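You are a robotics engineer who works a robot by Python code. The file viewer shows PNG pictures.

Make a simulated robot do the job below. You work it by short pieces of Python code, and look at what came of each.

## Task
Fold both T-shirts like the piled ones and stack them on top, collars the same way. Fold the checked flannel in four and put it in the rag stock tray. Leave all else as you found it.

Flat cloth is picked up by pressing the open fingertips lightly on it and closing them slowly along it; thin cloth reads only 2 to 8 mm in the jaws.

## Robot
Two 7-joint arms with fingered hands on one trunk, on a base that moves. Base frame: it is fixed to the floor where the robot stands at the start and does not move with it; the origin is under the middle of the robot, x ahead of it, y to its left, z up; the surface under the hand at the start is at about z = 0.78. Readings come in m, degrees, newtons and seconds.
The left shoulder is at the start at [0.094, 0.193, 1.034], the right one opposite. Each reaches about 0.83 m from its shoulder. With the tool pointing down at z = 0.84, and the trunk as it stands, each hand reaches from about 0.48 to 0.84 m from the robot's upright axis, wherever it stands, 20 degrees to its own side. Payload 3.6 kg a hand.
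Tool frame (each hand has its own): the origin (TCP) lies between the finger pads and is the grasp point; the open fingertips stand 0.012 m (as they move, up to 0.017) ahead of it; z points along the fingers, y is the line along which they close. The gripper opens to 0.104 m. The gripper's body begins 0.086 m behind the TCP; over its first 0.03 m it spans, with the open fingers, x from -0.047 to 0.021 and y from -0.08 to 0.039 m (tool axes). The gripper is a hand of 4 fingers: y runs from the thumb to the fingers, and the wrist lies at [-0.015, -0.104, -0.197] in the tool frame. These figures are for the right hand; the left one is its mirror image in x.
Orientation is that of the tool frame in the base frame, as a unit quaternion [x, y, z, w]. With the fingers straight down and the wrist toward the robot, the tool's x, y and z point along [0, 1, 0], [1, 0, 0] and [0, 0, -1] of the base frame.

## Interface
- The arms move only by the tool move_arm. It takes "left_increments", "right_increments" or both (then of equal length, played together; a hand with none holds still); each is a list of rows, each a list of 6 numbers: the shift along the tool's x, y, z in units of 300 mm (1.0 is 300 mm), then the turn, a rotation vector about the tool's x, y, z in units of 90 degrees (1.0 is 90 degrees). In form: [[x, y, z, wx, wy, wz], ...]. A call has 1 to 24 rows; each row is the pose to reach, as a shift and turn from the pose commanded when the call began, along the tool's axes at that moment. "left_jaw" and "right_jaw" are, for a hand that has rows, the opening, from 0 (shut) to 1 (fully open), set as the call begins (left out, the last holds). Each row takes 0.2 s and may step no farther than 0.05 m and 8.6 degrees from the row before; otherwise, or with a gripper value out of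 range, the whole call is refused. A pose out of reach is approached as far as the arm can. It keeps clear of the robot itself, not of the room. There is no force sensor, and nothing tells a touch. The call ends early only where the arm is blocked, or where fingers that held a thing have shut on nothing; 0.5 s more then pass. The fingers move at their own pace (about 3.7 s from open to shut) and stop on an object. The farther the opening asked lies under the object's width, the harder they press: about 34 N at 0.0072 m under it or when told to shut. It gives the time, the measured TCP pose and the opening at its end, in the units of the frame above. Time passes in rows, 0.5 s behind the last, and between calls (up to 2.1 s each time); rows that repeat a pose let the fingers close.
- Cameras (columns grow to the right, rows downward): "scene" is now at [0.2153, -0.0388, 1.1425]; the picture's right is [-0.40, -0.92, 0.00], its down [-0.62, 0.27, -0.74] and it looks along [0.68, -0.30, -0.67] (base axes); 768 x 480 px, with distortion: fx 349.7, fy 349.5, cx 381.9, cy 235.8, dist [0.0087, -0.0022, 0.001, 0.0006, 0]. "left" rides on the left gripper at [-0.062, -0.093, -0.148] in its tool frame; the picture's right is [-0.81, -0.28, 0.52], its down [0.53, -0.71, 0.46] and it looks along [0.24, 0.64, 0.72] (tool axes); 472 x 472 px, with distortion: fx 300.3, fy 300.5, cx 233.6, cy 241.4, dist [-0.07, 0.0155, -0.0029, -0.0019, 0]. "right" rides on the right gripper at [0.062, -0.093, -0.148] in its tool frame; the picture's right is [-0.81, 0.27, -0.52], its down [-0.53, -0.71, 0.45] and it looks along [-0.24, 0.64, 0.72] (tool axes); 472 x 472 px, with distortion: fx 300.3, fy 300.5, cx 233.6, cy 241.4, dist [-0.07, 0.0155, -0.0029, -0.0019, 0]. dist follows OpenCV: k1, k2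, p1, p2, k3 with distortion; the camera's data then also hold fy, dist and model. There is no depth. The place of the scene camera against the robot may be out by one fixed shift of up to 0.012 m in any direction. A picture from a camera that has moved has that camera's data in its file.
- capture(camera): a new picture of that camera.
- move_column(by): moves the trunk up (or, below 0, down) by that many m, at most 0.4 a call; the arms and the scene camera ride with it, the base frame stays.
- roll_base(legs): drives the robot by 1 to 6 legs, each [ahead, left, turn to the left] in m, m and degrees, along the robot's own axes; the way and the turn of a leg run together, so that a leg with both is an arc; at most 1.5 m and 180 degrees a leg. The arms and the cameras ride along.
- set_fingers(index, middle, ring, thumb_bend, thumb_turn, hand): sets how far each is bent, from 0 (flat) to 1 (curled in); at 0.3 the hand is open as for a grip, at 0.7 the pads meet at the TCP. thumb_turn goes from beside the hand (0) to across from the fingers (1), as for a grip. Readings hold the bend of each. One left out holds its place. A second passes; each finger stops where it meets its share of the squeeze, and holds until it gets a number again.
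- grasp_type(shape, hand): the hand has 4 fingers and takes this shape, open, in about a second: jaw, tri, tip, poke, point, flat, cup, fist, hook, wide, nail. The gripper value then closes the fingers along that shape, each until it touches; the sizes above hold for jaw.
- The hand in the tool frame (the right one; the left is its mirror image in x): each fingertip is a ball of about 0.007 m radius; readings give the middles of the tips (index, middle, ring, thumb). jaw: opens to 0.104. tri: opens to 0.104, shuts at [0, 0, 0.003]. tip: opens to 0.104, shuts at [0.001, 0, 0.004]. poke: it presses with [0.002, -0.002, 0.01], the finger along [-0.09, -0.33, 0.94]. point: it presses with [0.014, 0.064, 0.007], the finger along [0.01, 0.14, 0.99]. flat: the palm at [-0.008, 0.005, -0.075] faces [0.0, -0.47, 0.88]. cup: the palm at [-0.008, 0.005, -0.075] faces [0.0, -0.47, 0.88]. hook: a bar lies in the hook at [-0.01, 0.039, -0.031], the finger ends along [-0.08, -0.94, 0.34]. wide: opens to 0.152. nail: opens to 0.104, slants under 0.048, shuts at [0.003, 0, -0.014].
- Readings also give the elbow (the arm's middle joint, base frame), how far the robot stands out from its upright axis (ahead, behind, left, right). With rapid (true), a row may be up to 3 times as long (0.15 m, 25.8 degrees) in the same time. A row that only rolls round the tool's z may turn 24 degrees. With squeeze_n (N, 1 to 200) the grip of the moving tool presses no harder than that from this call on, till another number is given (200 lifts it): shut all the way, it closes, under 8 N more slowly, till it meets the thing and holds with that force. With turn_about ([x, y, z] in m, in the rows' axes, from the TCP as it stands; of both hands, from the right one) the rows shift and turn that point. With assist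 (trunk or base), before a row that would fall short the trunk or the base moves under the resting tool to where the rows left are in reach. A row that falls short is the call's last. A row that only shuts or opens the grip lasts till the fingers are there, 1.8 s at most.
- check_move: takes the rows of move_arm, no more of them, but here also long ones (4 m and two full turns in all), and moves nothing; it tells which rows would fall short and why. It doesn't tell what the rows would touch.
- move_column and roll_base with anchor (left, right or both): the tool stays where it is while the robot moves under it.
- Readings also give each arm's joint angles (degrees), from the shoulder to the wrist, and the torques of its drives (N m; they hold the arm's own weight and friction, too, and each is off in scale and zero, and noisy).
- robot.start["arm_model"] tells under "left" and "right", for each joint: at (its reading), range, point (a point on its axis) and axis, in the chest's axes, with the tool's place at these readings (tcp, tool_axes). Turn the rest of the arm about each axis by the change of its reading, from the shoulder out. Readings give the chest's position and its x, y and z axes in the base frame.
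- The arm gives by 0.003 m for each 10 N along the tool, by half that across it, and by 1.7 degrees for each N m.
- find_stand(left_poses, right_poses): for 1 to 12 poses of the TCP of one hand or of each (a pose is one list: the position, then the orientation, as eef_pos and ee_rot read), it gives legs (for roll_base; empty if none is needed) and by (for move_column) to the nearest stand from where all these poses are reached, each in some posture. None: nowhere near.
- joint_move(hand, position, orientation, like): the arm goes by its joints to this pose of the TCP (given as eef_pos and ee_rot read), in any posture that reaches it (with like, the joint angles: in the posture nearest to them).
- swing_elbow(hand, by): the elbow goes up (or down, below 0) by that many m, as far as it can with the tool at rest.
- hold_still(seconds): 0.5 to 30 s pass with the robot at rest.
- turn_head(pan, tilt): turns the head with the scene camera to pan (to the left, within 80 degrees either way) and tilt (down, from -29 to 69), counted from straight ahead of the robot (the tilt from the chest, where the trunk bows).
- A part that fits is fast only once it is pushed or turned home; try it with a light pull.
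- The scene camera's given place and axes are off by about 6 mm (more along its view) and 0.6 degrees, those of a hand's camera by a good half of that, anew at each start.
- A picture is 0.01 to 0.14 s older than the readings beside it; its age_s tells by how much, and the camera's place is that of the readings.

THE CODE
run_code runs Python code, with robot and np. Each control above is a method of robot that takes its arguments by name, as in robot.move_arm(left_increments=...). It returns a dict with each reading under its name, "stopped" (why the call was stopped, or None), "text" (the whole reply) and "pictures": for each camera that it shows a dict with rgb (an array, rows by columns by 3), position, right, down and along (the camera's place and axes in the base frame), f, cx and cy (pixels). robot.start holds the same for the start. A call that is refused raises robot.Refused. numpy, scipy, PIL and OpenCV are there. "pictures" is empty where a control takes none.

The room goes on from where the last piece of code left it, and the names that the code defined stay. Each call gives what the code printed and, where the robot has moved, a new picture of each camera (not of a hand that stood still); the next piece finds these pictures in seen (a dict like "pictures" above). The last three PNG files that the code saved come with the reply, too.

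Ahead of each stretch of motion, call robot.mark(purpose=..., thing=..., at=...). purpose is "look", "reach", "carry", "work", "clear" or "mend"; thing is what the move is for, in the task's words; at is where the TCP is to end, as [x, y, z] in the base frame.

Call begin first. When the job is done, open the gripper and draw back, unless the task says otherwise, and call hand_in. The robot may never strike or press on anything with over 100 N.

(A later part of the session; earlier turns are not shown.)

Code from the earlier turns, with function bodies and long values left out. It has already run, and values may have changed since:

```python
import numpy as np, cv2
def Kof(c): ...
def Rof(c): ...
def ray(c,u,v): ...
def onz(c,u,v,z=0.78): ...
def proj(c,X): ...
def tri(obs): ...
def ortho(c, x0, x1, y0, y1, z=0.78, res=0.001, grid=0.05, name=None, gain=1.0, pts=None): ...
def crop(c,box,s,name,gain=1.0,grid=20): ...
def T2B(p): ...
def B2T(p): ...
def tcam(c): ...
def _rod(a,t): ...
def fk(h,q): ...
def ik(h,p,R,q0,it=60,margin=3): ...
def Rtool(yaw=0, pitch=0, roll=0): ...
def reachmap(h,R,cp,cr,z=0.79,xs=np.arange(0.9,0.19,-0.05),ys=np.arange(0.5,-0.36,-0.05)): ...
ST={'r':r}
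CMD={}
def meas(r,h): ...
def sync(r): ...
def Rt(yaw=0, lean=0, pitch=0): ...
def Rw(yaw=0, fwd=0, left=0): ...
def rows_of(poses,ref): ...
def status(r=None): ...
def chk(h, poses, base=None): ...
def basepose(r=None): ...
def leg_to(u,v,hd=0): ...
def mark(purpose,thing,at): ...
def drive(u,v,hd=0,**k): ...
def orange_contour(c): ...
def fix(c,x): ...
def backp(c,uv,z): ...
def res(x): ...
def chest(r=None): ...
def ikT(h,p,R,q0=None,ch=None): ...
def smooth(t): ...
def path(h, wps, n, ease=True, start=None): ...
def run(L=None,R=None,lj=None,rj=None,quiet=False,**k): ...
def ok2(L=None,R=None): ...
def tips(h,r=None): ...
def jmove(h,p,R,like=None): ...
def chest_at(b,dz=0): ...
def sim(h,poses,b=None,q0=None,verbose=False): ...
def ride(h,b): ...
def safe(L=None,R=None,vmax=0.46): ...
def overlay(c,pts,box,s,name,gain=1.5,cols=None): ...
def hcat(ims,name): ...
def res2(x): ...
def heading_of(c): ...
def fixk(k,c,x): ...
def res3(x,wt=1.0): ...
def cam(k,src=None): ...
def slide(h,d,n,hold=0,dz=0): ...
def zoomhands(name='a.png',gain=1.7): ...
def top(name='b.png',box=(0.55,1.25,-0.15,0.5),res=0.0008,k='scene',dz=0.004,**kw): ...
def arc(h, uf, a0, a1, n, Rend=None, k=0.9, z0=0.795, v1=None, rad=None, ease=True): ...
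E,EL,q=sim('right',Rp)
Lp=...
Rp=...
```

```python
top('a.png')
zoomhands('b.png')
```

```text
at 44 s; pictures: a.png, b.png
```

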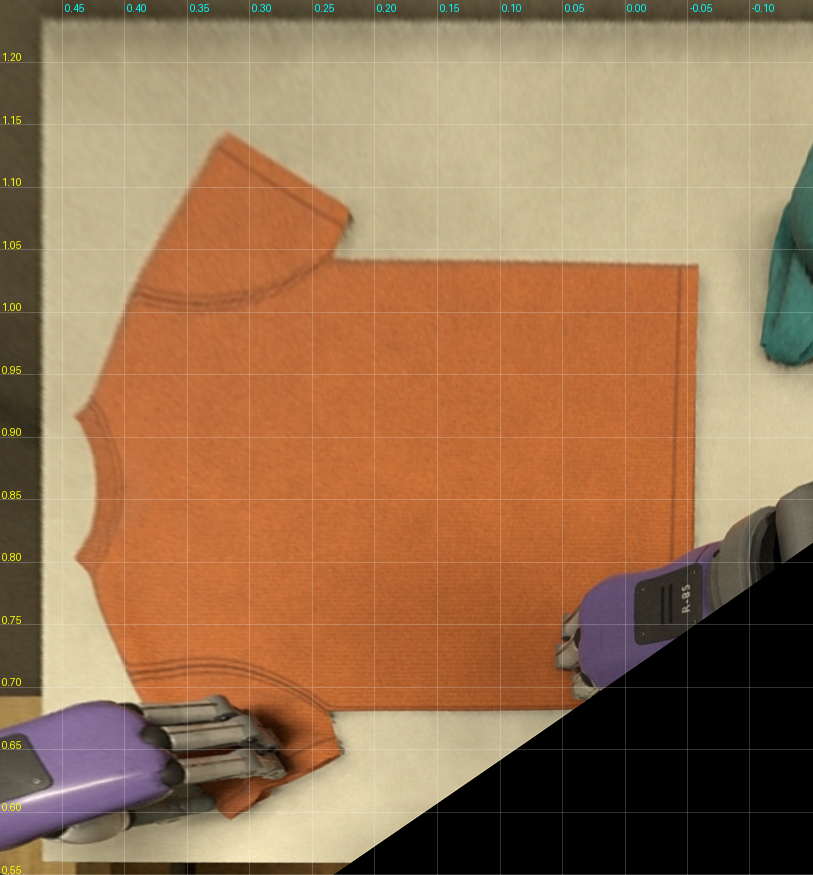

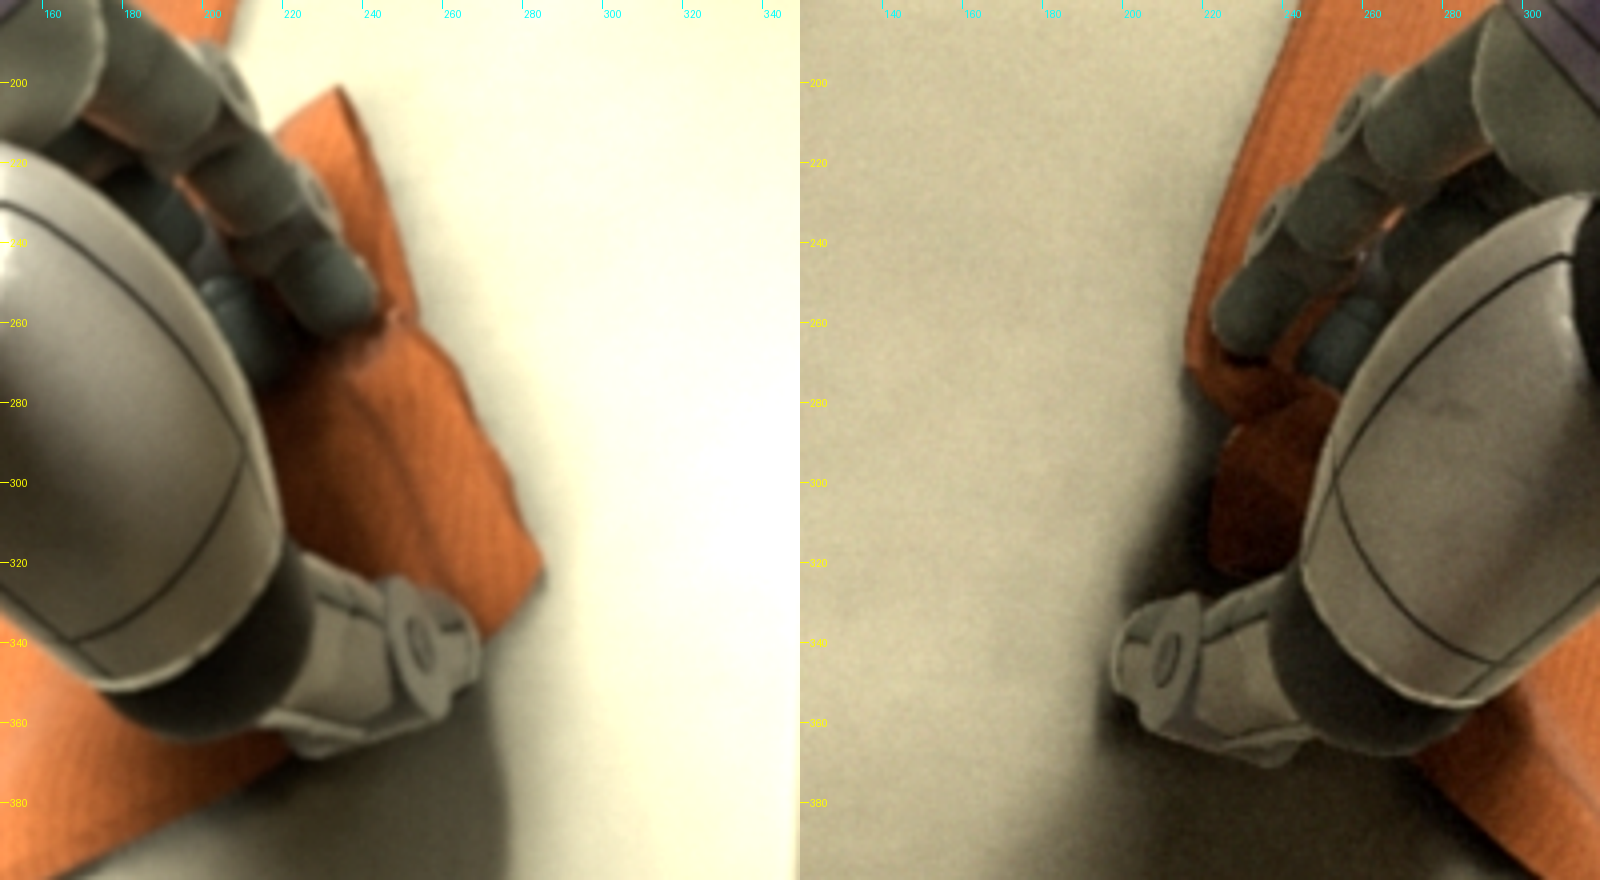

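```python
def up(h,dz): return (CMD[h][0]+[0,0,dz],CMD[h][1])
gL=np.array([1.1127,0.3155,0.815]); gR=np.array([1.012,-0.039,0.815])
Lp=path('left',[up('left',0.035),([0.78,0.30,0.87],Rw(-50)),([1.04,0.315,0.86],Rw(-32)),(gL,Rw(-32))],22)
Rp=path('right',[up('right',0.035),([0.78,-0.02,0.86],Rw(60)),([0.97,-0.035,0.85],Rw(8)),(gR,Rw(0))],22)
for h,Q in (('left',Lp),('right',Rp)):
    E,EL,q=sim(h,Q); print(h,E.max(),EL[::3].round(2),q[-1].round(0))
    if h=='left': ql=q[-1]
    else: qr=q[-1]
print(safe(Lp,Rp))
for ye in (-20,0,15):
  for pe in (35,45):
    Lq=path('left',[([1.06,0.322,0.855],Rw(-30,10)),([0.963,0.322,0.895],Rw(-20,25)),([0.87,0.322,0.855],Rw(ye,pe-5)),([0.827,0.322,0.805],Rw(ye,pe))],16,start=(np.array([1.1026,0.322,0.793]),Rw(-32)))
    E,EL,q=sim('left',Lq,q0=ql); print(ye,pe,E.max().round(4),EL[EL[:,1].argmax()].round(2),EL[-1].round(2),q[-1].round(0))
Rq=path('right',[([0.963,-0.039,0.818],Rw(0,25)),([0.928,-0.039,0.803],Rw(0,45))],16,start=(np.array([1.0,-0.039,0.793]),Rw(0)))
E,EL,q=sim('right',Rq,q0=qr); print(E.max().round(4),EL[-1].round(2),q[-1].round(0))
```

```text
left 0.00026826019610424226 [[0.31 0.36 1.1 ]
 [0.31 0.36 1.1 ]
 [0.38 0.4  1.1 ]
 [0.48 0.43 1.07]
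 [0.57 0.43 1.02]
 [0.65 0.39 1.  ]
 [0.71 0.35 0.99]
 [0.76 0.3  1.  ]] [114.  39. -55.  31.  89. -69. -48.]
right 0.00023106356003672247 [[ 0.76 -0.39  0.92]
 [ 0.77 -0.38  0.94]
 [ 0.78 -0.39  0.95]
 [ 0.78 -0.38  0.95]
 [ 0.78 -0.37  0.96]
 [ 0.79 -0.35  0.96]
 [ 0.8  -0.33  0.96]
 [ 0.8  -0.32  0.95]] [109.  14. -72.  92.  38. -91.  68.]
True
-20 35 0.0002 [0.52 0.43 1.04] [0.37 0.4  1.02] [ 128.  120. -118.  129.   40.   -0.   20.]
-20 45 0.0003 [0.52 0.43 1.04] [0.35 0.38 0.96] [ 144.  127. -132.  127.   26.    7.   23.]
0 35 0.0003 [0.52 0.43 1.05] [0.36 0.4  1.  ] [ 135.  122. -125.  135.  -15.  -18.   86.]
0 45 0.0003 [0.5  0.43 1.06] [0.33 0.36 0.92] [ 154.  135. -140.  133.  -25.   -9.   83.]
15 35 0.0003 [0.51 0.43 1.05] [0.39 0.41 1.04] [ 116.  115. -116.  140.  -28.  -37.  117.]
15 45 0.0002 [0.51 0.43 1.05] [0.36 0.4  0.99] [ 137.  121. -138.  137.  -48.  -34.  124.]
0.0003 [ 0.77 -0.34  0.9 ] [ 100.   18. -101.  122.  -22. -106.   95.]
at 44 s; pictures: scene
```

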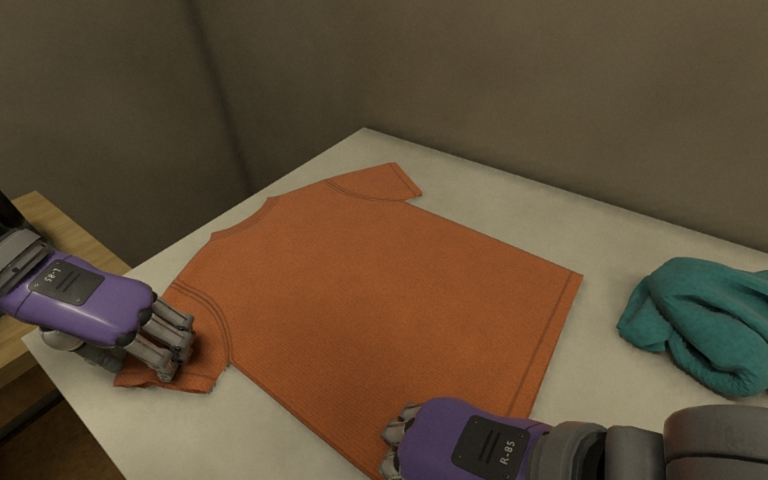

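```python
mark("reach","orange T-shirt, far cuff and hem corner",gL)
r=run(Lp,Rp)
r=robot.turn_head(pan=22,tilt=52); ST['r']=r
```

```text
t 49.1 stopped None base [ 0.408  -0.0705] -0.1 chest z 1.0479
left [1.112  0.3147 0.816 ] err [-0.0007 -0.0008  0.001 ] ang 0.3 gap 0.0447 elbow [0.75 0.3  1.  ] q [114.1, 39.6, -56.1, 31.7, 89.5, -69.0, -47.5]
right [ 1.011  -0.0399  0.8152] err [-0.001  -0.0009  0.0002] ang 0.3 gap 0.0444 elbow [ 0.8  -0.32  0.95] q [108.6, 14.4, -71.9, 92.1, 38.2, -90.7, 68.3]
at 50 s; pictures: scene, right, left
```

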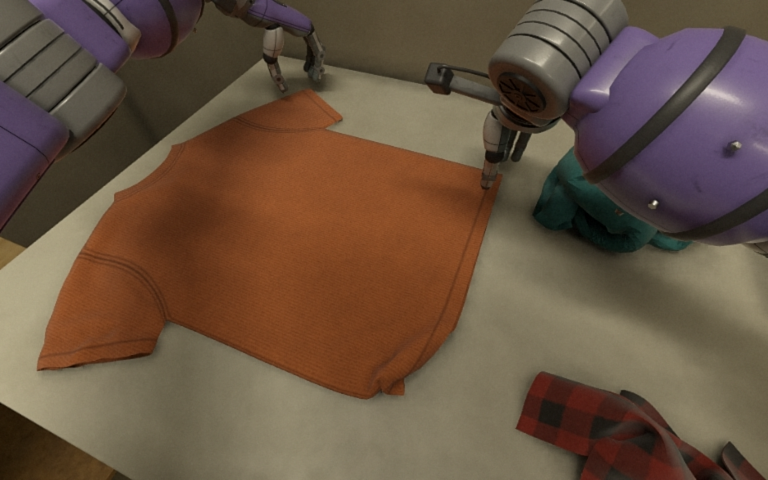

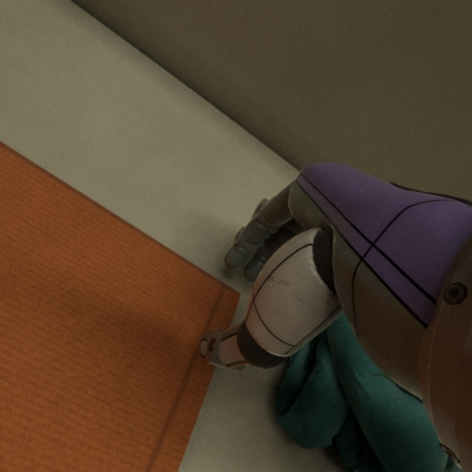

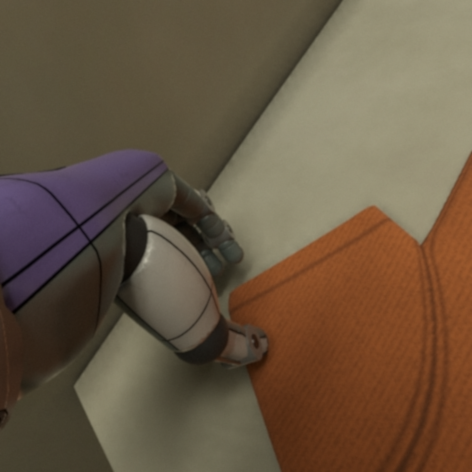

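```python
def tips_at(h,p,R,gap):
    s=1 if h=='right' else -1; y=gap/2+0.007
    return np.array([[0.006*s,y,0.004],[-0.011*s,y,0.004],[-0.027*s,y,0],[0,-y,0.003]])@R.T+np.asarray(p)
T=np.r_[tips_at('left',gL,Rw(-32),0.026),tips_at('right',gR,Rw(0),0.026)]
top('a.png',pts=T)
hcat([top(None,(1.0,1.2,0.2,0.4),0.0003,'left',pts=T),top(None,(0.92,1.12,-0.14,0.06),0.0003,'right',pts=T)],'b.png')
```

```text
at 50 s; pictures: a.png, b.png
```

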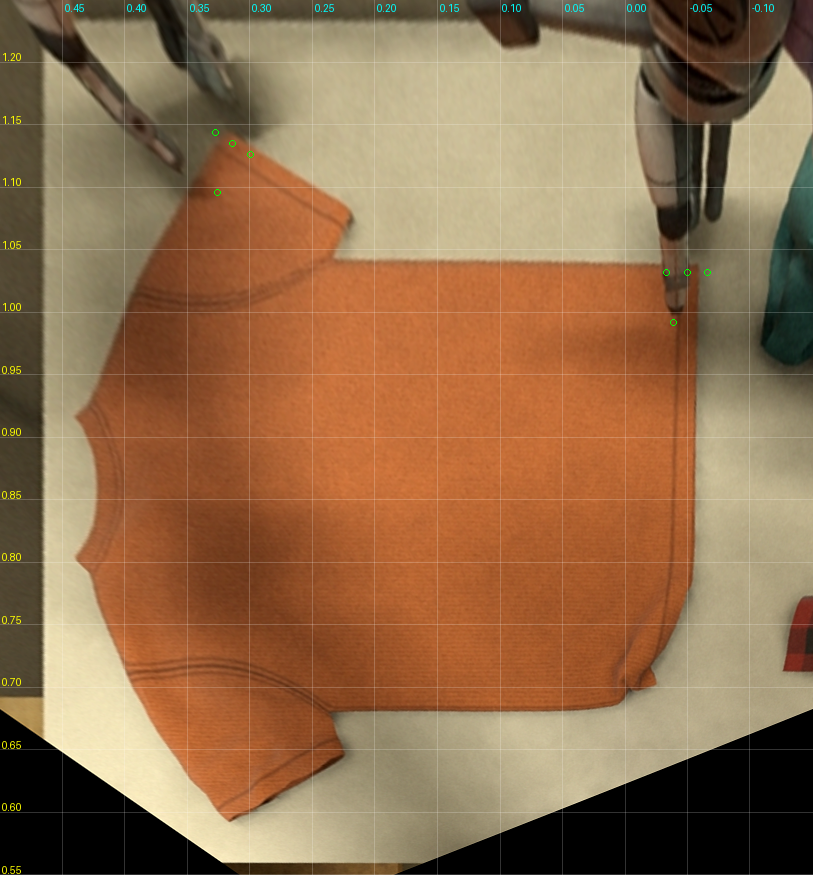

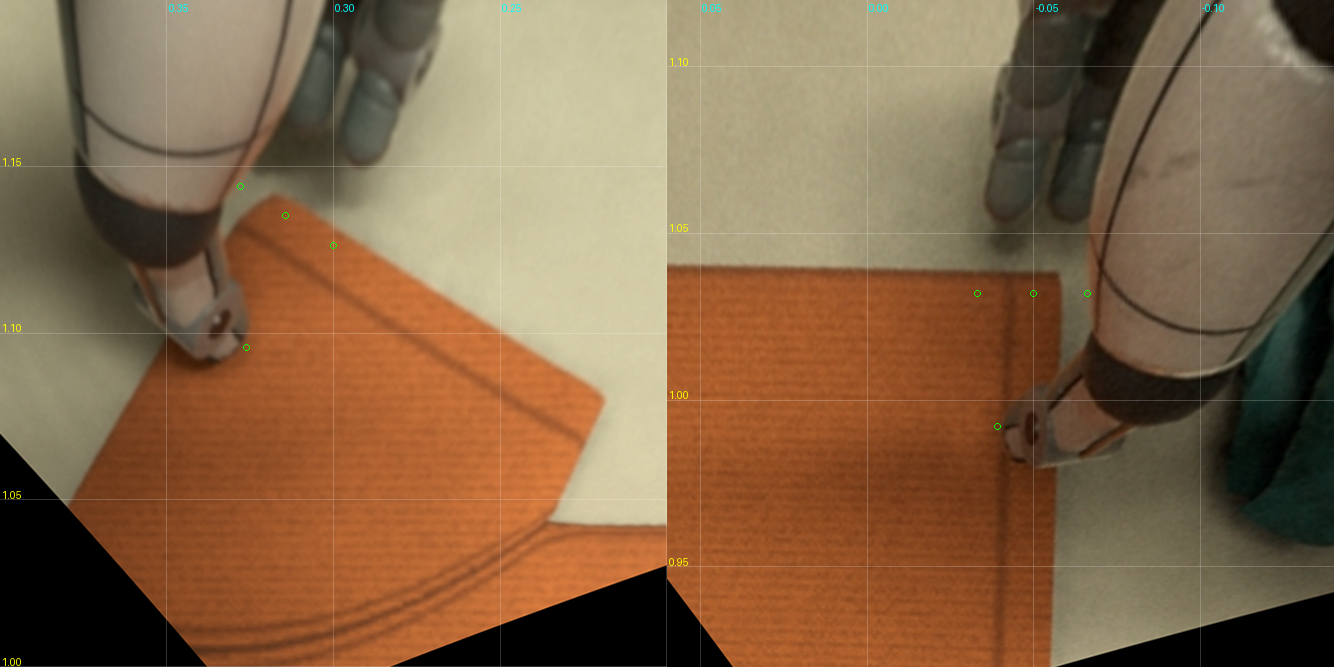

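```python
ZP=0.7915
pL=np.array([1.1115,0.3155,ZP]); pR=np.array([1.013,-0.039,ZP])
mark("reach","orange T-shirt, far cuff and hem corner",pL)
r=run(path('left',[(pL,Rw(-32))],5),path('right',[(pR,Rw(0))],5),0.25,0.25)
r=run(slide('left',-0.012,4,2),slide('right',-0.012,4,2),0,0)
zoomhands()
```

```text
t 51.7 stopped None base [ 0.4081 -0.0705] -0.1 chest z 1.0471
left [1.1109 0.3146 0.7937] err [-0.0006 -0.0009  0.0022] ang 0.4 gap 0.0235 elbow [0.75 0.3  0.99] q [111.6, 39.5, -55.3, 31.8, 89.7, -67.0, -48.5]
right [ 1.0125 -0.0386  0.7932] err [-0.0005  0.0004  0.0017] ang 0.4 gap 0.0238 elbow [ 0.79 -0.32  0.94] q [107.3, 14.5, -73.9, 91.2, 36.8, -88.0, 69.2]
t 53.4 stopped None base [ 0.408  -0.0705] -0.1 chest z 1.047
left [1.1008 0.3208 0.794 ] err [-0.0005 -0.0011  0.0025] ang 0.4 gap 0.0 elbow [0.74 0.31 0.98] q [109.6, 42.8, -54.8, 37.4, 89.9, -67.1, -46.3]
right [ 1.0006 -0.0387  0.7941] err [-0.0004  0.0003  0.0026] ang 0.5 gap 0.0 elbow [ 0.79 -0.32  0.94] q [106.8, 15.3, -73.8, 94.3, 36.5, -89.8, 70.7]
at 53 s; pictures: scene, right, left, a.png
```

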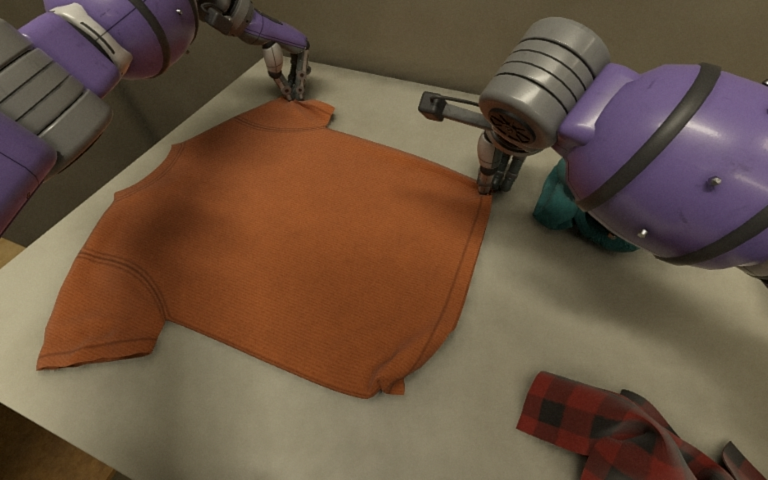

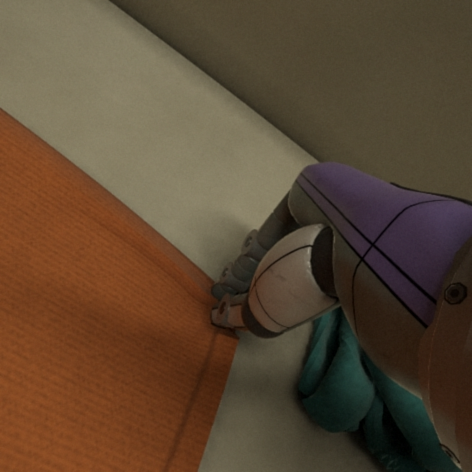

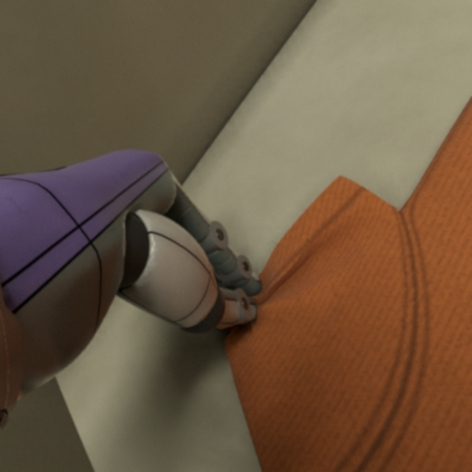

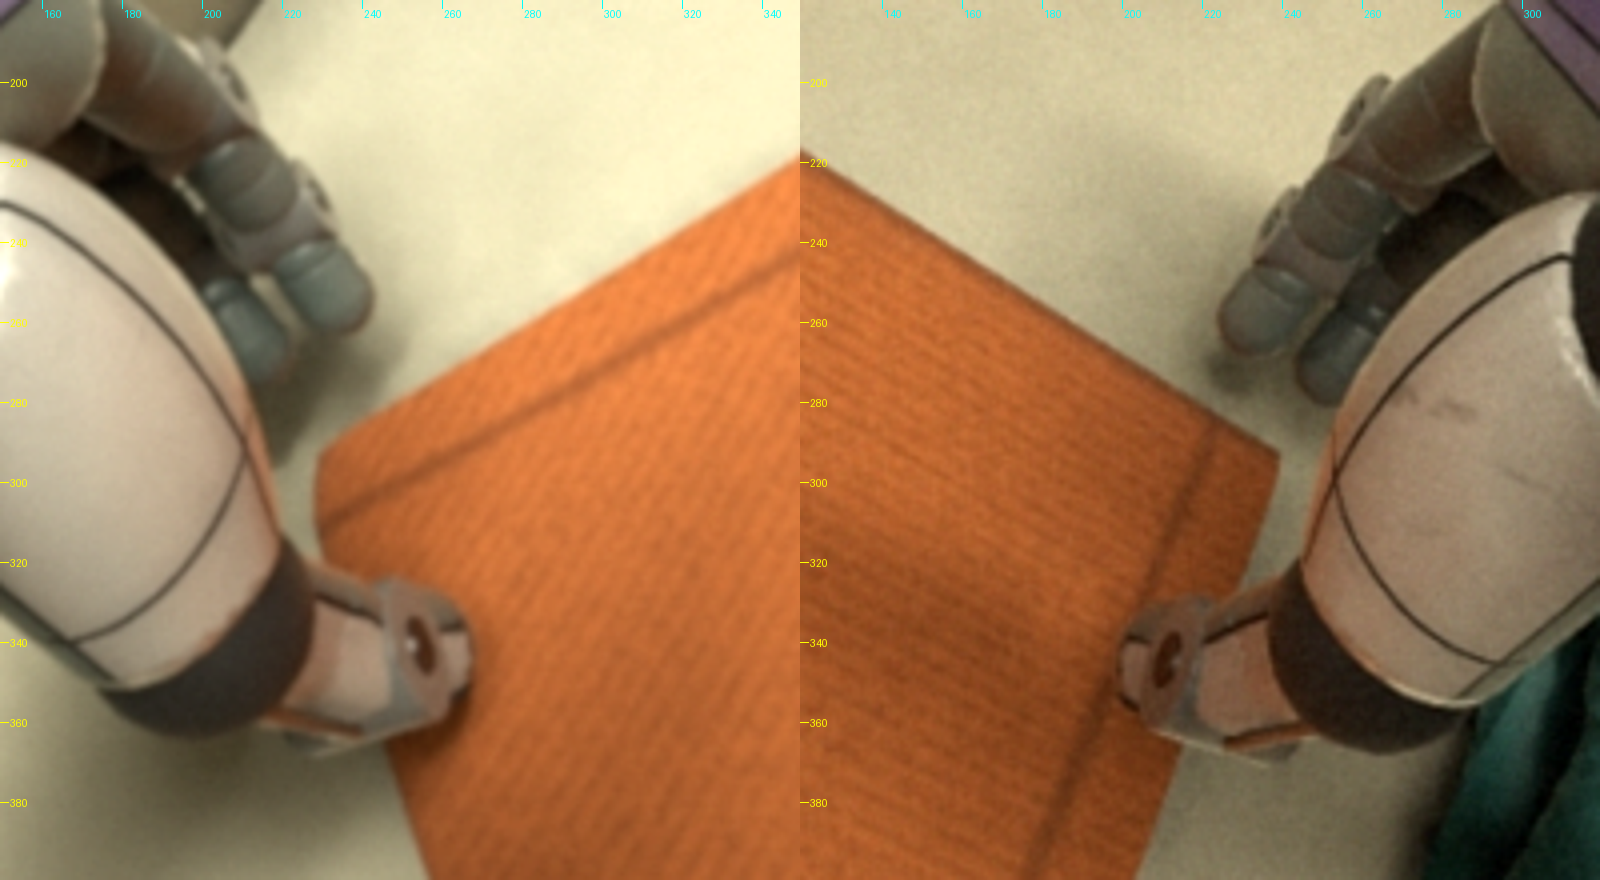

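```python
vL=CMD['left'][0][1]
Lp=path('left',[([1.075,vL,0.835],Rw(-31,6)),([1.02,vL,0.877],Rw(-27,14)),([0.963,vL,0.893],Rw(-22,22))],9)
Rp=path('right',[([0.992,-0.039,0.808],Rw(0,8)),([0.968,-0.039,0.82],Rw(0,24))],9)
mark("work","orange T-shirt, fold the far side in",Lp[-1][0])
if safe(Lp,Rp): r=run(Lp,Rp)
```

```text
t 56.0 stopped None base [ 0.4081 -0.0705] -0.1 chest z 1.0469
left [0.9619 0.3218 0.8932] err [-0.0011 -0.0001  0.0002] ang 0.3 gap 0.0 elbow [0.52 0.43 1.04] q [89.7, 92.4, -53.4, 109.0, 88.5, -32.1, -5.9]
right [ 0.9674 -0.0397  0.8204] err [-0.0006 -0.0007  0.0004] ang 0.2 gap 0.0 elbow [ 0.78 -0.34  0.93] q [105.1, 19.6, -83.7, 116.0, 10.2, -97.0, 85.4]
at 56 s; pictures: scene, right, left
```

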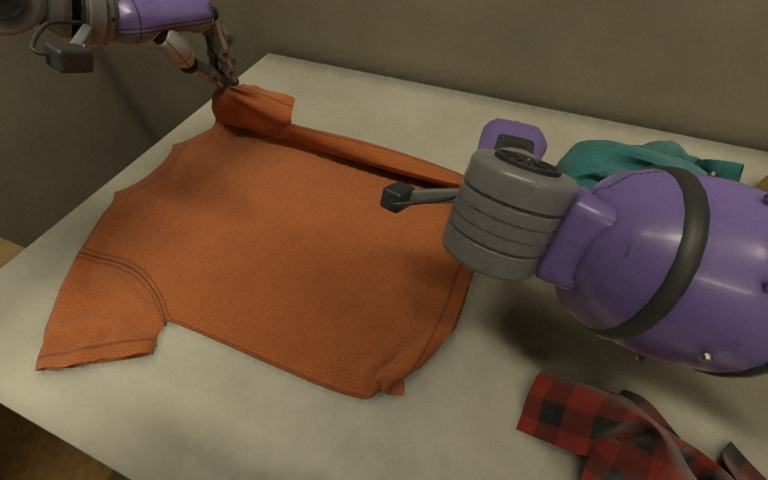

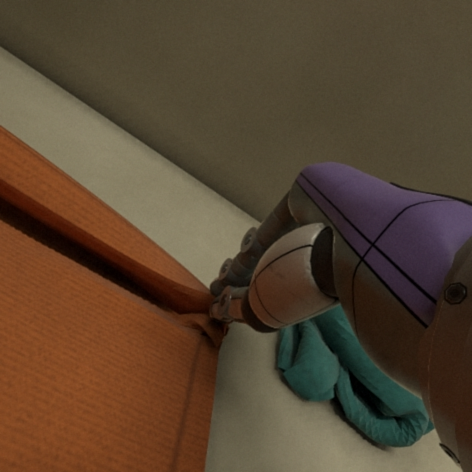

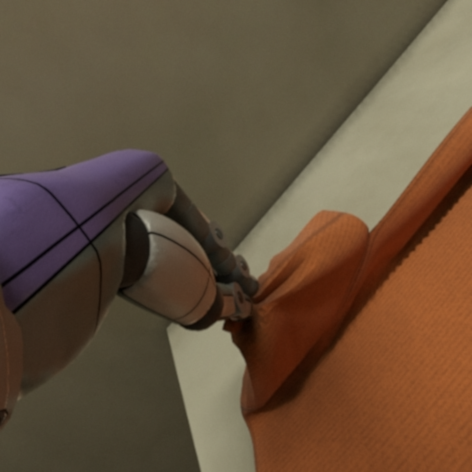

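```python
Lp=path('left',[([0.90,vL,0.875],Rw(-18,27)),([0.85,vL,0.835],Rw(-14,30)),([0.829,vL,0.806],Rw(-12,32))],10)
Rp=path('right',[([0.945,-0.039,0.817],Rw(0,36)),([0.927,-0.039,0.805],Rw(0,44))],10)
mark("work","orange T-shirt, fold the far side in",Lp[-1][0])
if safe(Lp,Rp): r=run(Lp,Rp)
```

```text
right LOW ELBOW [ 0.7725 -0.3367  0.8988]
at 56 s; pictures: scene
```

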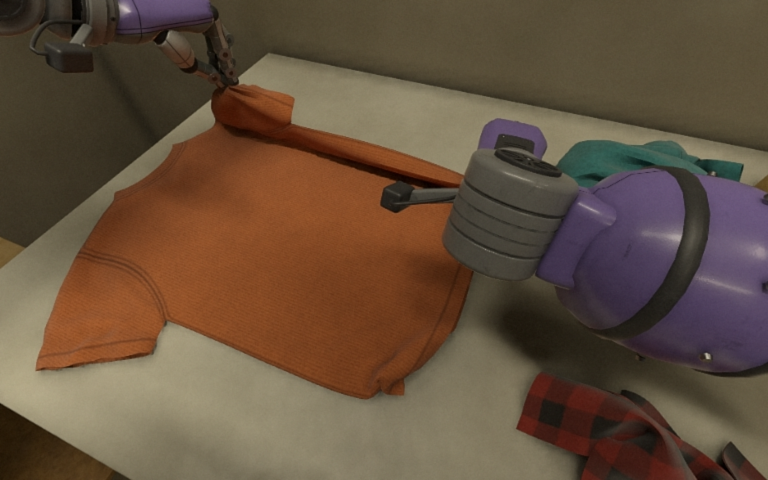

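```python
top('a.png')
hcat([top(None,(0.7,1.1,-0.1,0.48),0.0008,'left'),top(None,(0.7,1.1,-0.1,0.48),0.0008,'right')],'b.png')
```

```text
at 56 s; pictures: a.png, b.png
```

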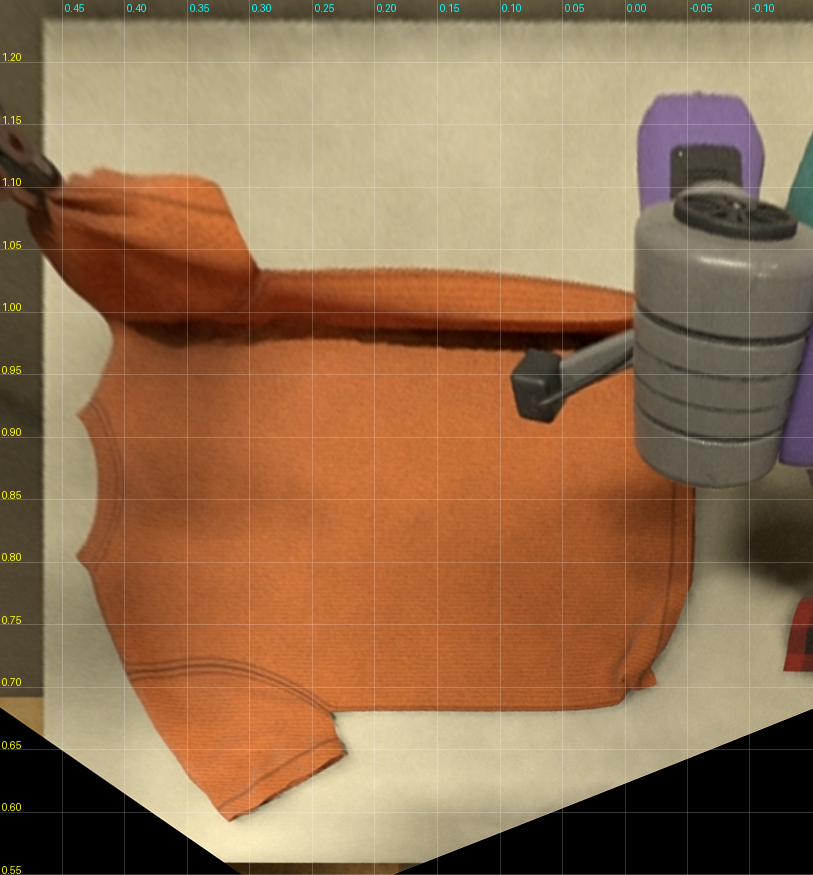

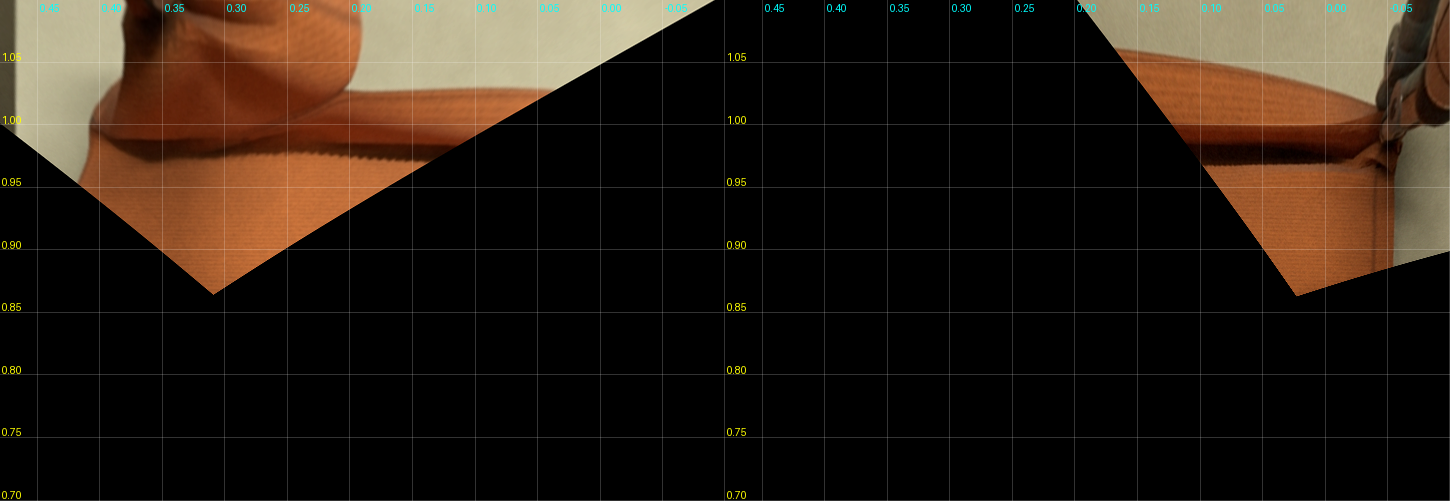

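```python
Rp=path('right',[([0.945,-0.039,0.818],Rw(0,31)),([0.927,-0.039,0.806],Rw(0,36))],10)
mark("work","orange T-shirt, fold the far side in",Lp[-1][0])
if safe(Lp,Rp): r=run(Lp,Rp)
def fresh(r=None):
    global seen
    seen=dict(seen)
    for k in ('scene','left','right'): seen[k]=robot.capture(camera=k)['pictures'][k]
fresh()
top('a.png')
```

```text
t 58.5 stopped None base [ 0.4081 -0.0705] -0.1 chest z 1.0471
left [0.8284 0.3212 0.8067] err [-0.0006 -0.0007  0.0007] ang 0.3 gap 0.0 elbow [0.37 0.4  1.  ] q [132.8, 120.7, -119.5, 131.9, 26.7, -9.0, 39.9]
right [ 0.9259 -0.0392  0.8067] err [-0.0011 -0.0002  0.0007] ang 0.3 gap 0.0 elbow [ 0.77 -0.34  0.91] q [101.5, 19.0, -94.8, 123.7, -9.2, -104.9, 92.0]
at 59 s; pictures: scene, right, left, a.png
```

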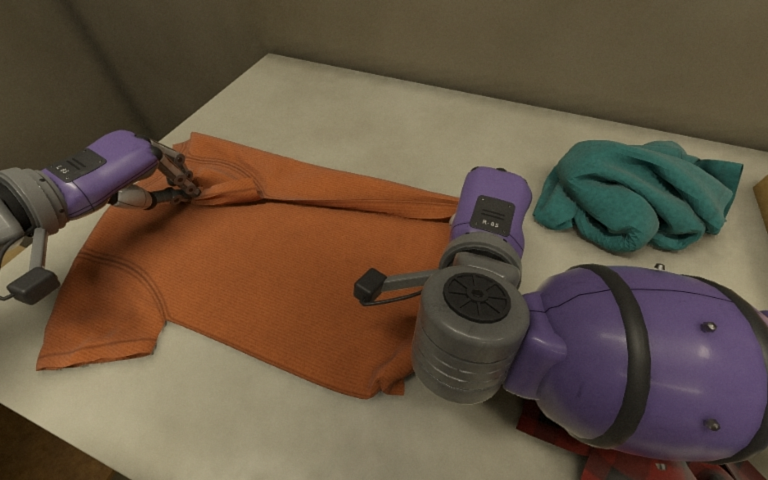

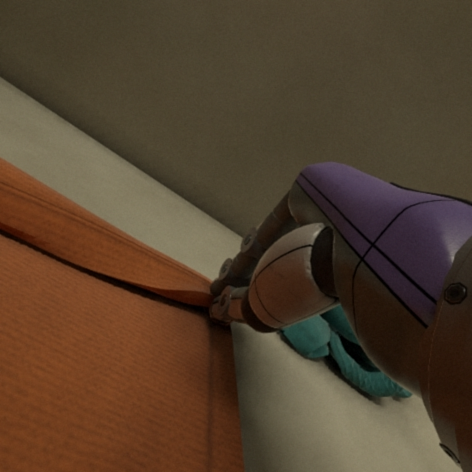

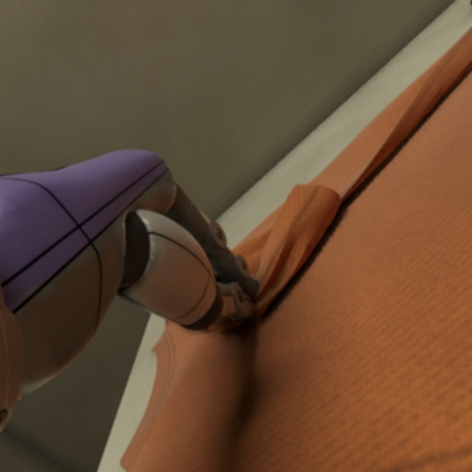

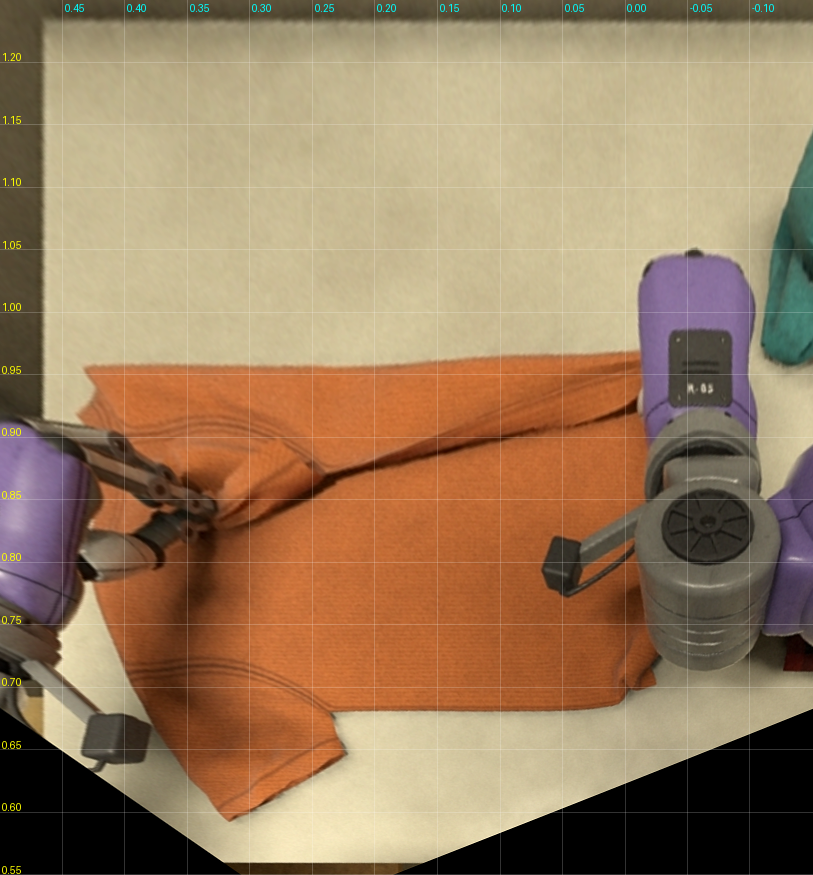

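```python
Lp=path('left',[([0.822,vL,0.806],Rw(-12,30)),([0.795,vL-0.004,0.803],Rw(-12,18)),([0.765,vL-0.008,0.805],Rw(-12,12)),([0.75,vL-0.01,0.85],Rw(-8,6))],14)
Rp=path('right',[([0.921,-0.039,0.806],Rw(0,33)),([0.897,-0.039,0.803],Rw(0,18)),([0.872,-0.039,0.805],Rw(0,12)),([0.86,-0.045,0.85],Rw(0,6))],14)
mark("clear","orange T-shirt, let go of the far side",Lp[-1][0])
if safe(Lp,Rp): r=run(Lp,Rp,0.14,0.14)
fresh(); top('a.png')
```

```text
t 62.1 stopped None base [ 0.4081 -0.0705] -0.1 chest z 1.0469
left [0.7488 0.3113 0.8503] err [-0.0012 -0.0006  0.0003] ang 0.4 gap 0.0174 elbow [0.42 0.35 1.24] q [62.4, 138.4, -60.6, 141.2, 74.7, -2.3, 30.9]
right [ 0.8592 -0.0459  0.8501] err [-0.0008 -0.0009  0.0001] ang 0.2 gap 0.0157 elbow [ 0.79 -0.33  0.95] q [109.0, 17.4, -75.2, 129.2, 37.2, -115.0, 91.0]
at 62 s; pictures: scene, right, left, a.png
```

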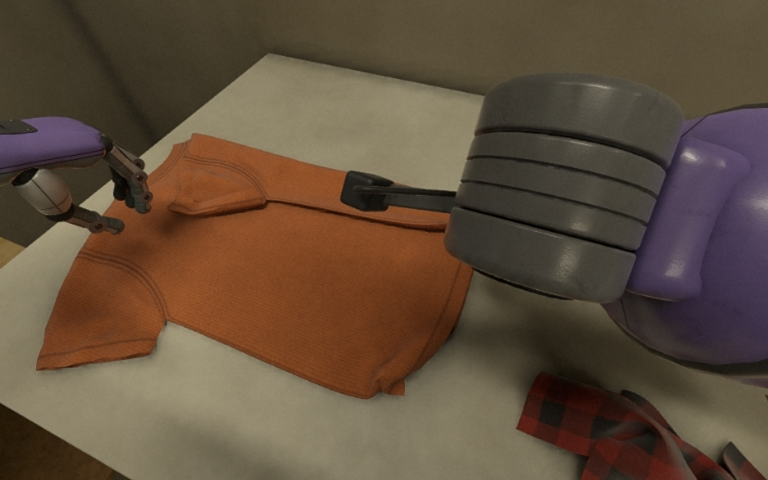

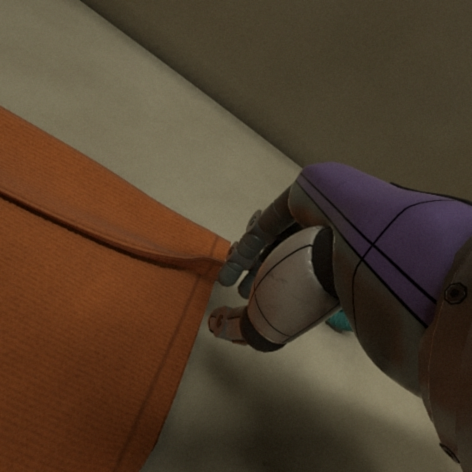

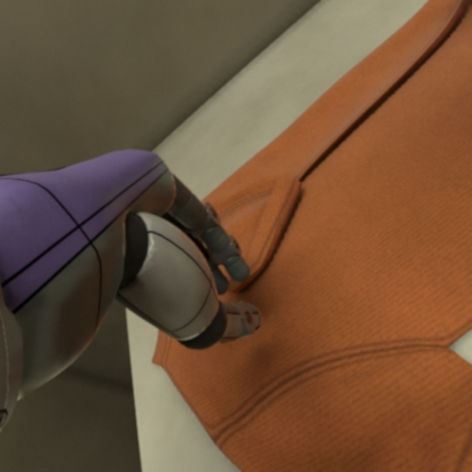

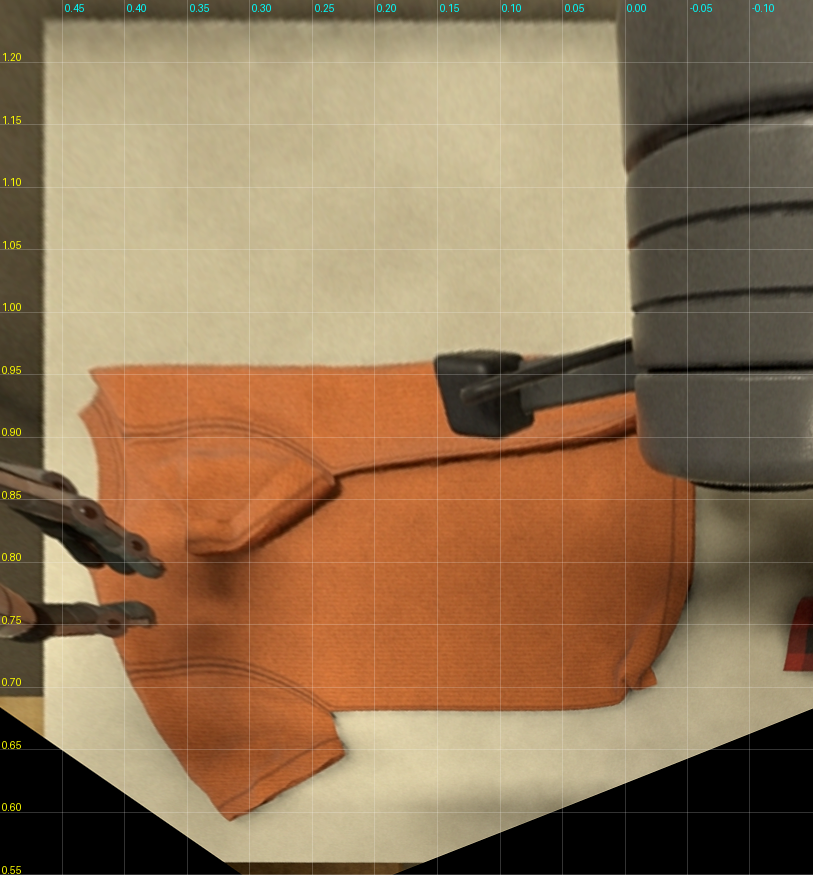

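```python
crop(seen['scene'],(150,125,350,235),7,'a.png',1.6)
crop(seen['right'],(40,150,280,330),6,'b.png',2.2)
crop(seen['scene'],(330,300,480,410),8,'c.png',1.7)
```

```text
at 62 s; pictures: a.png, b.png, c.png
```

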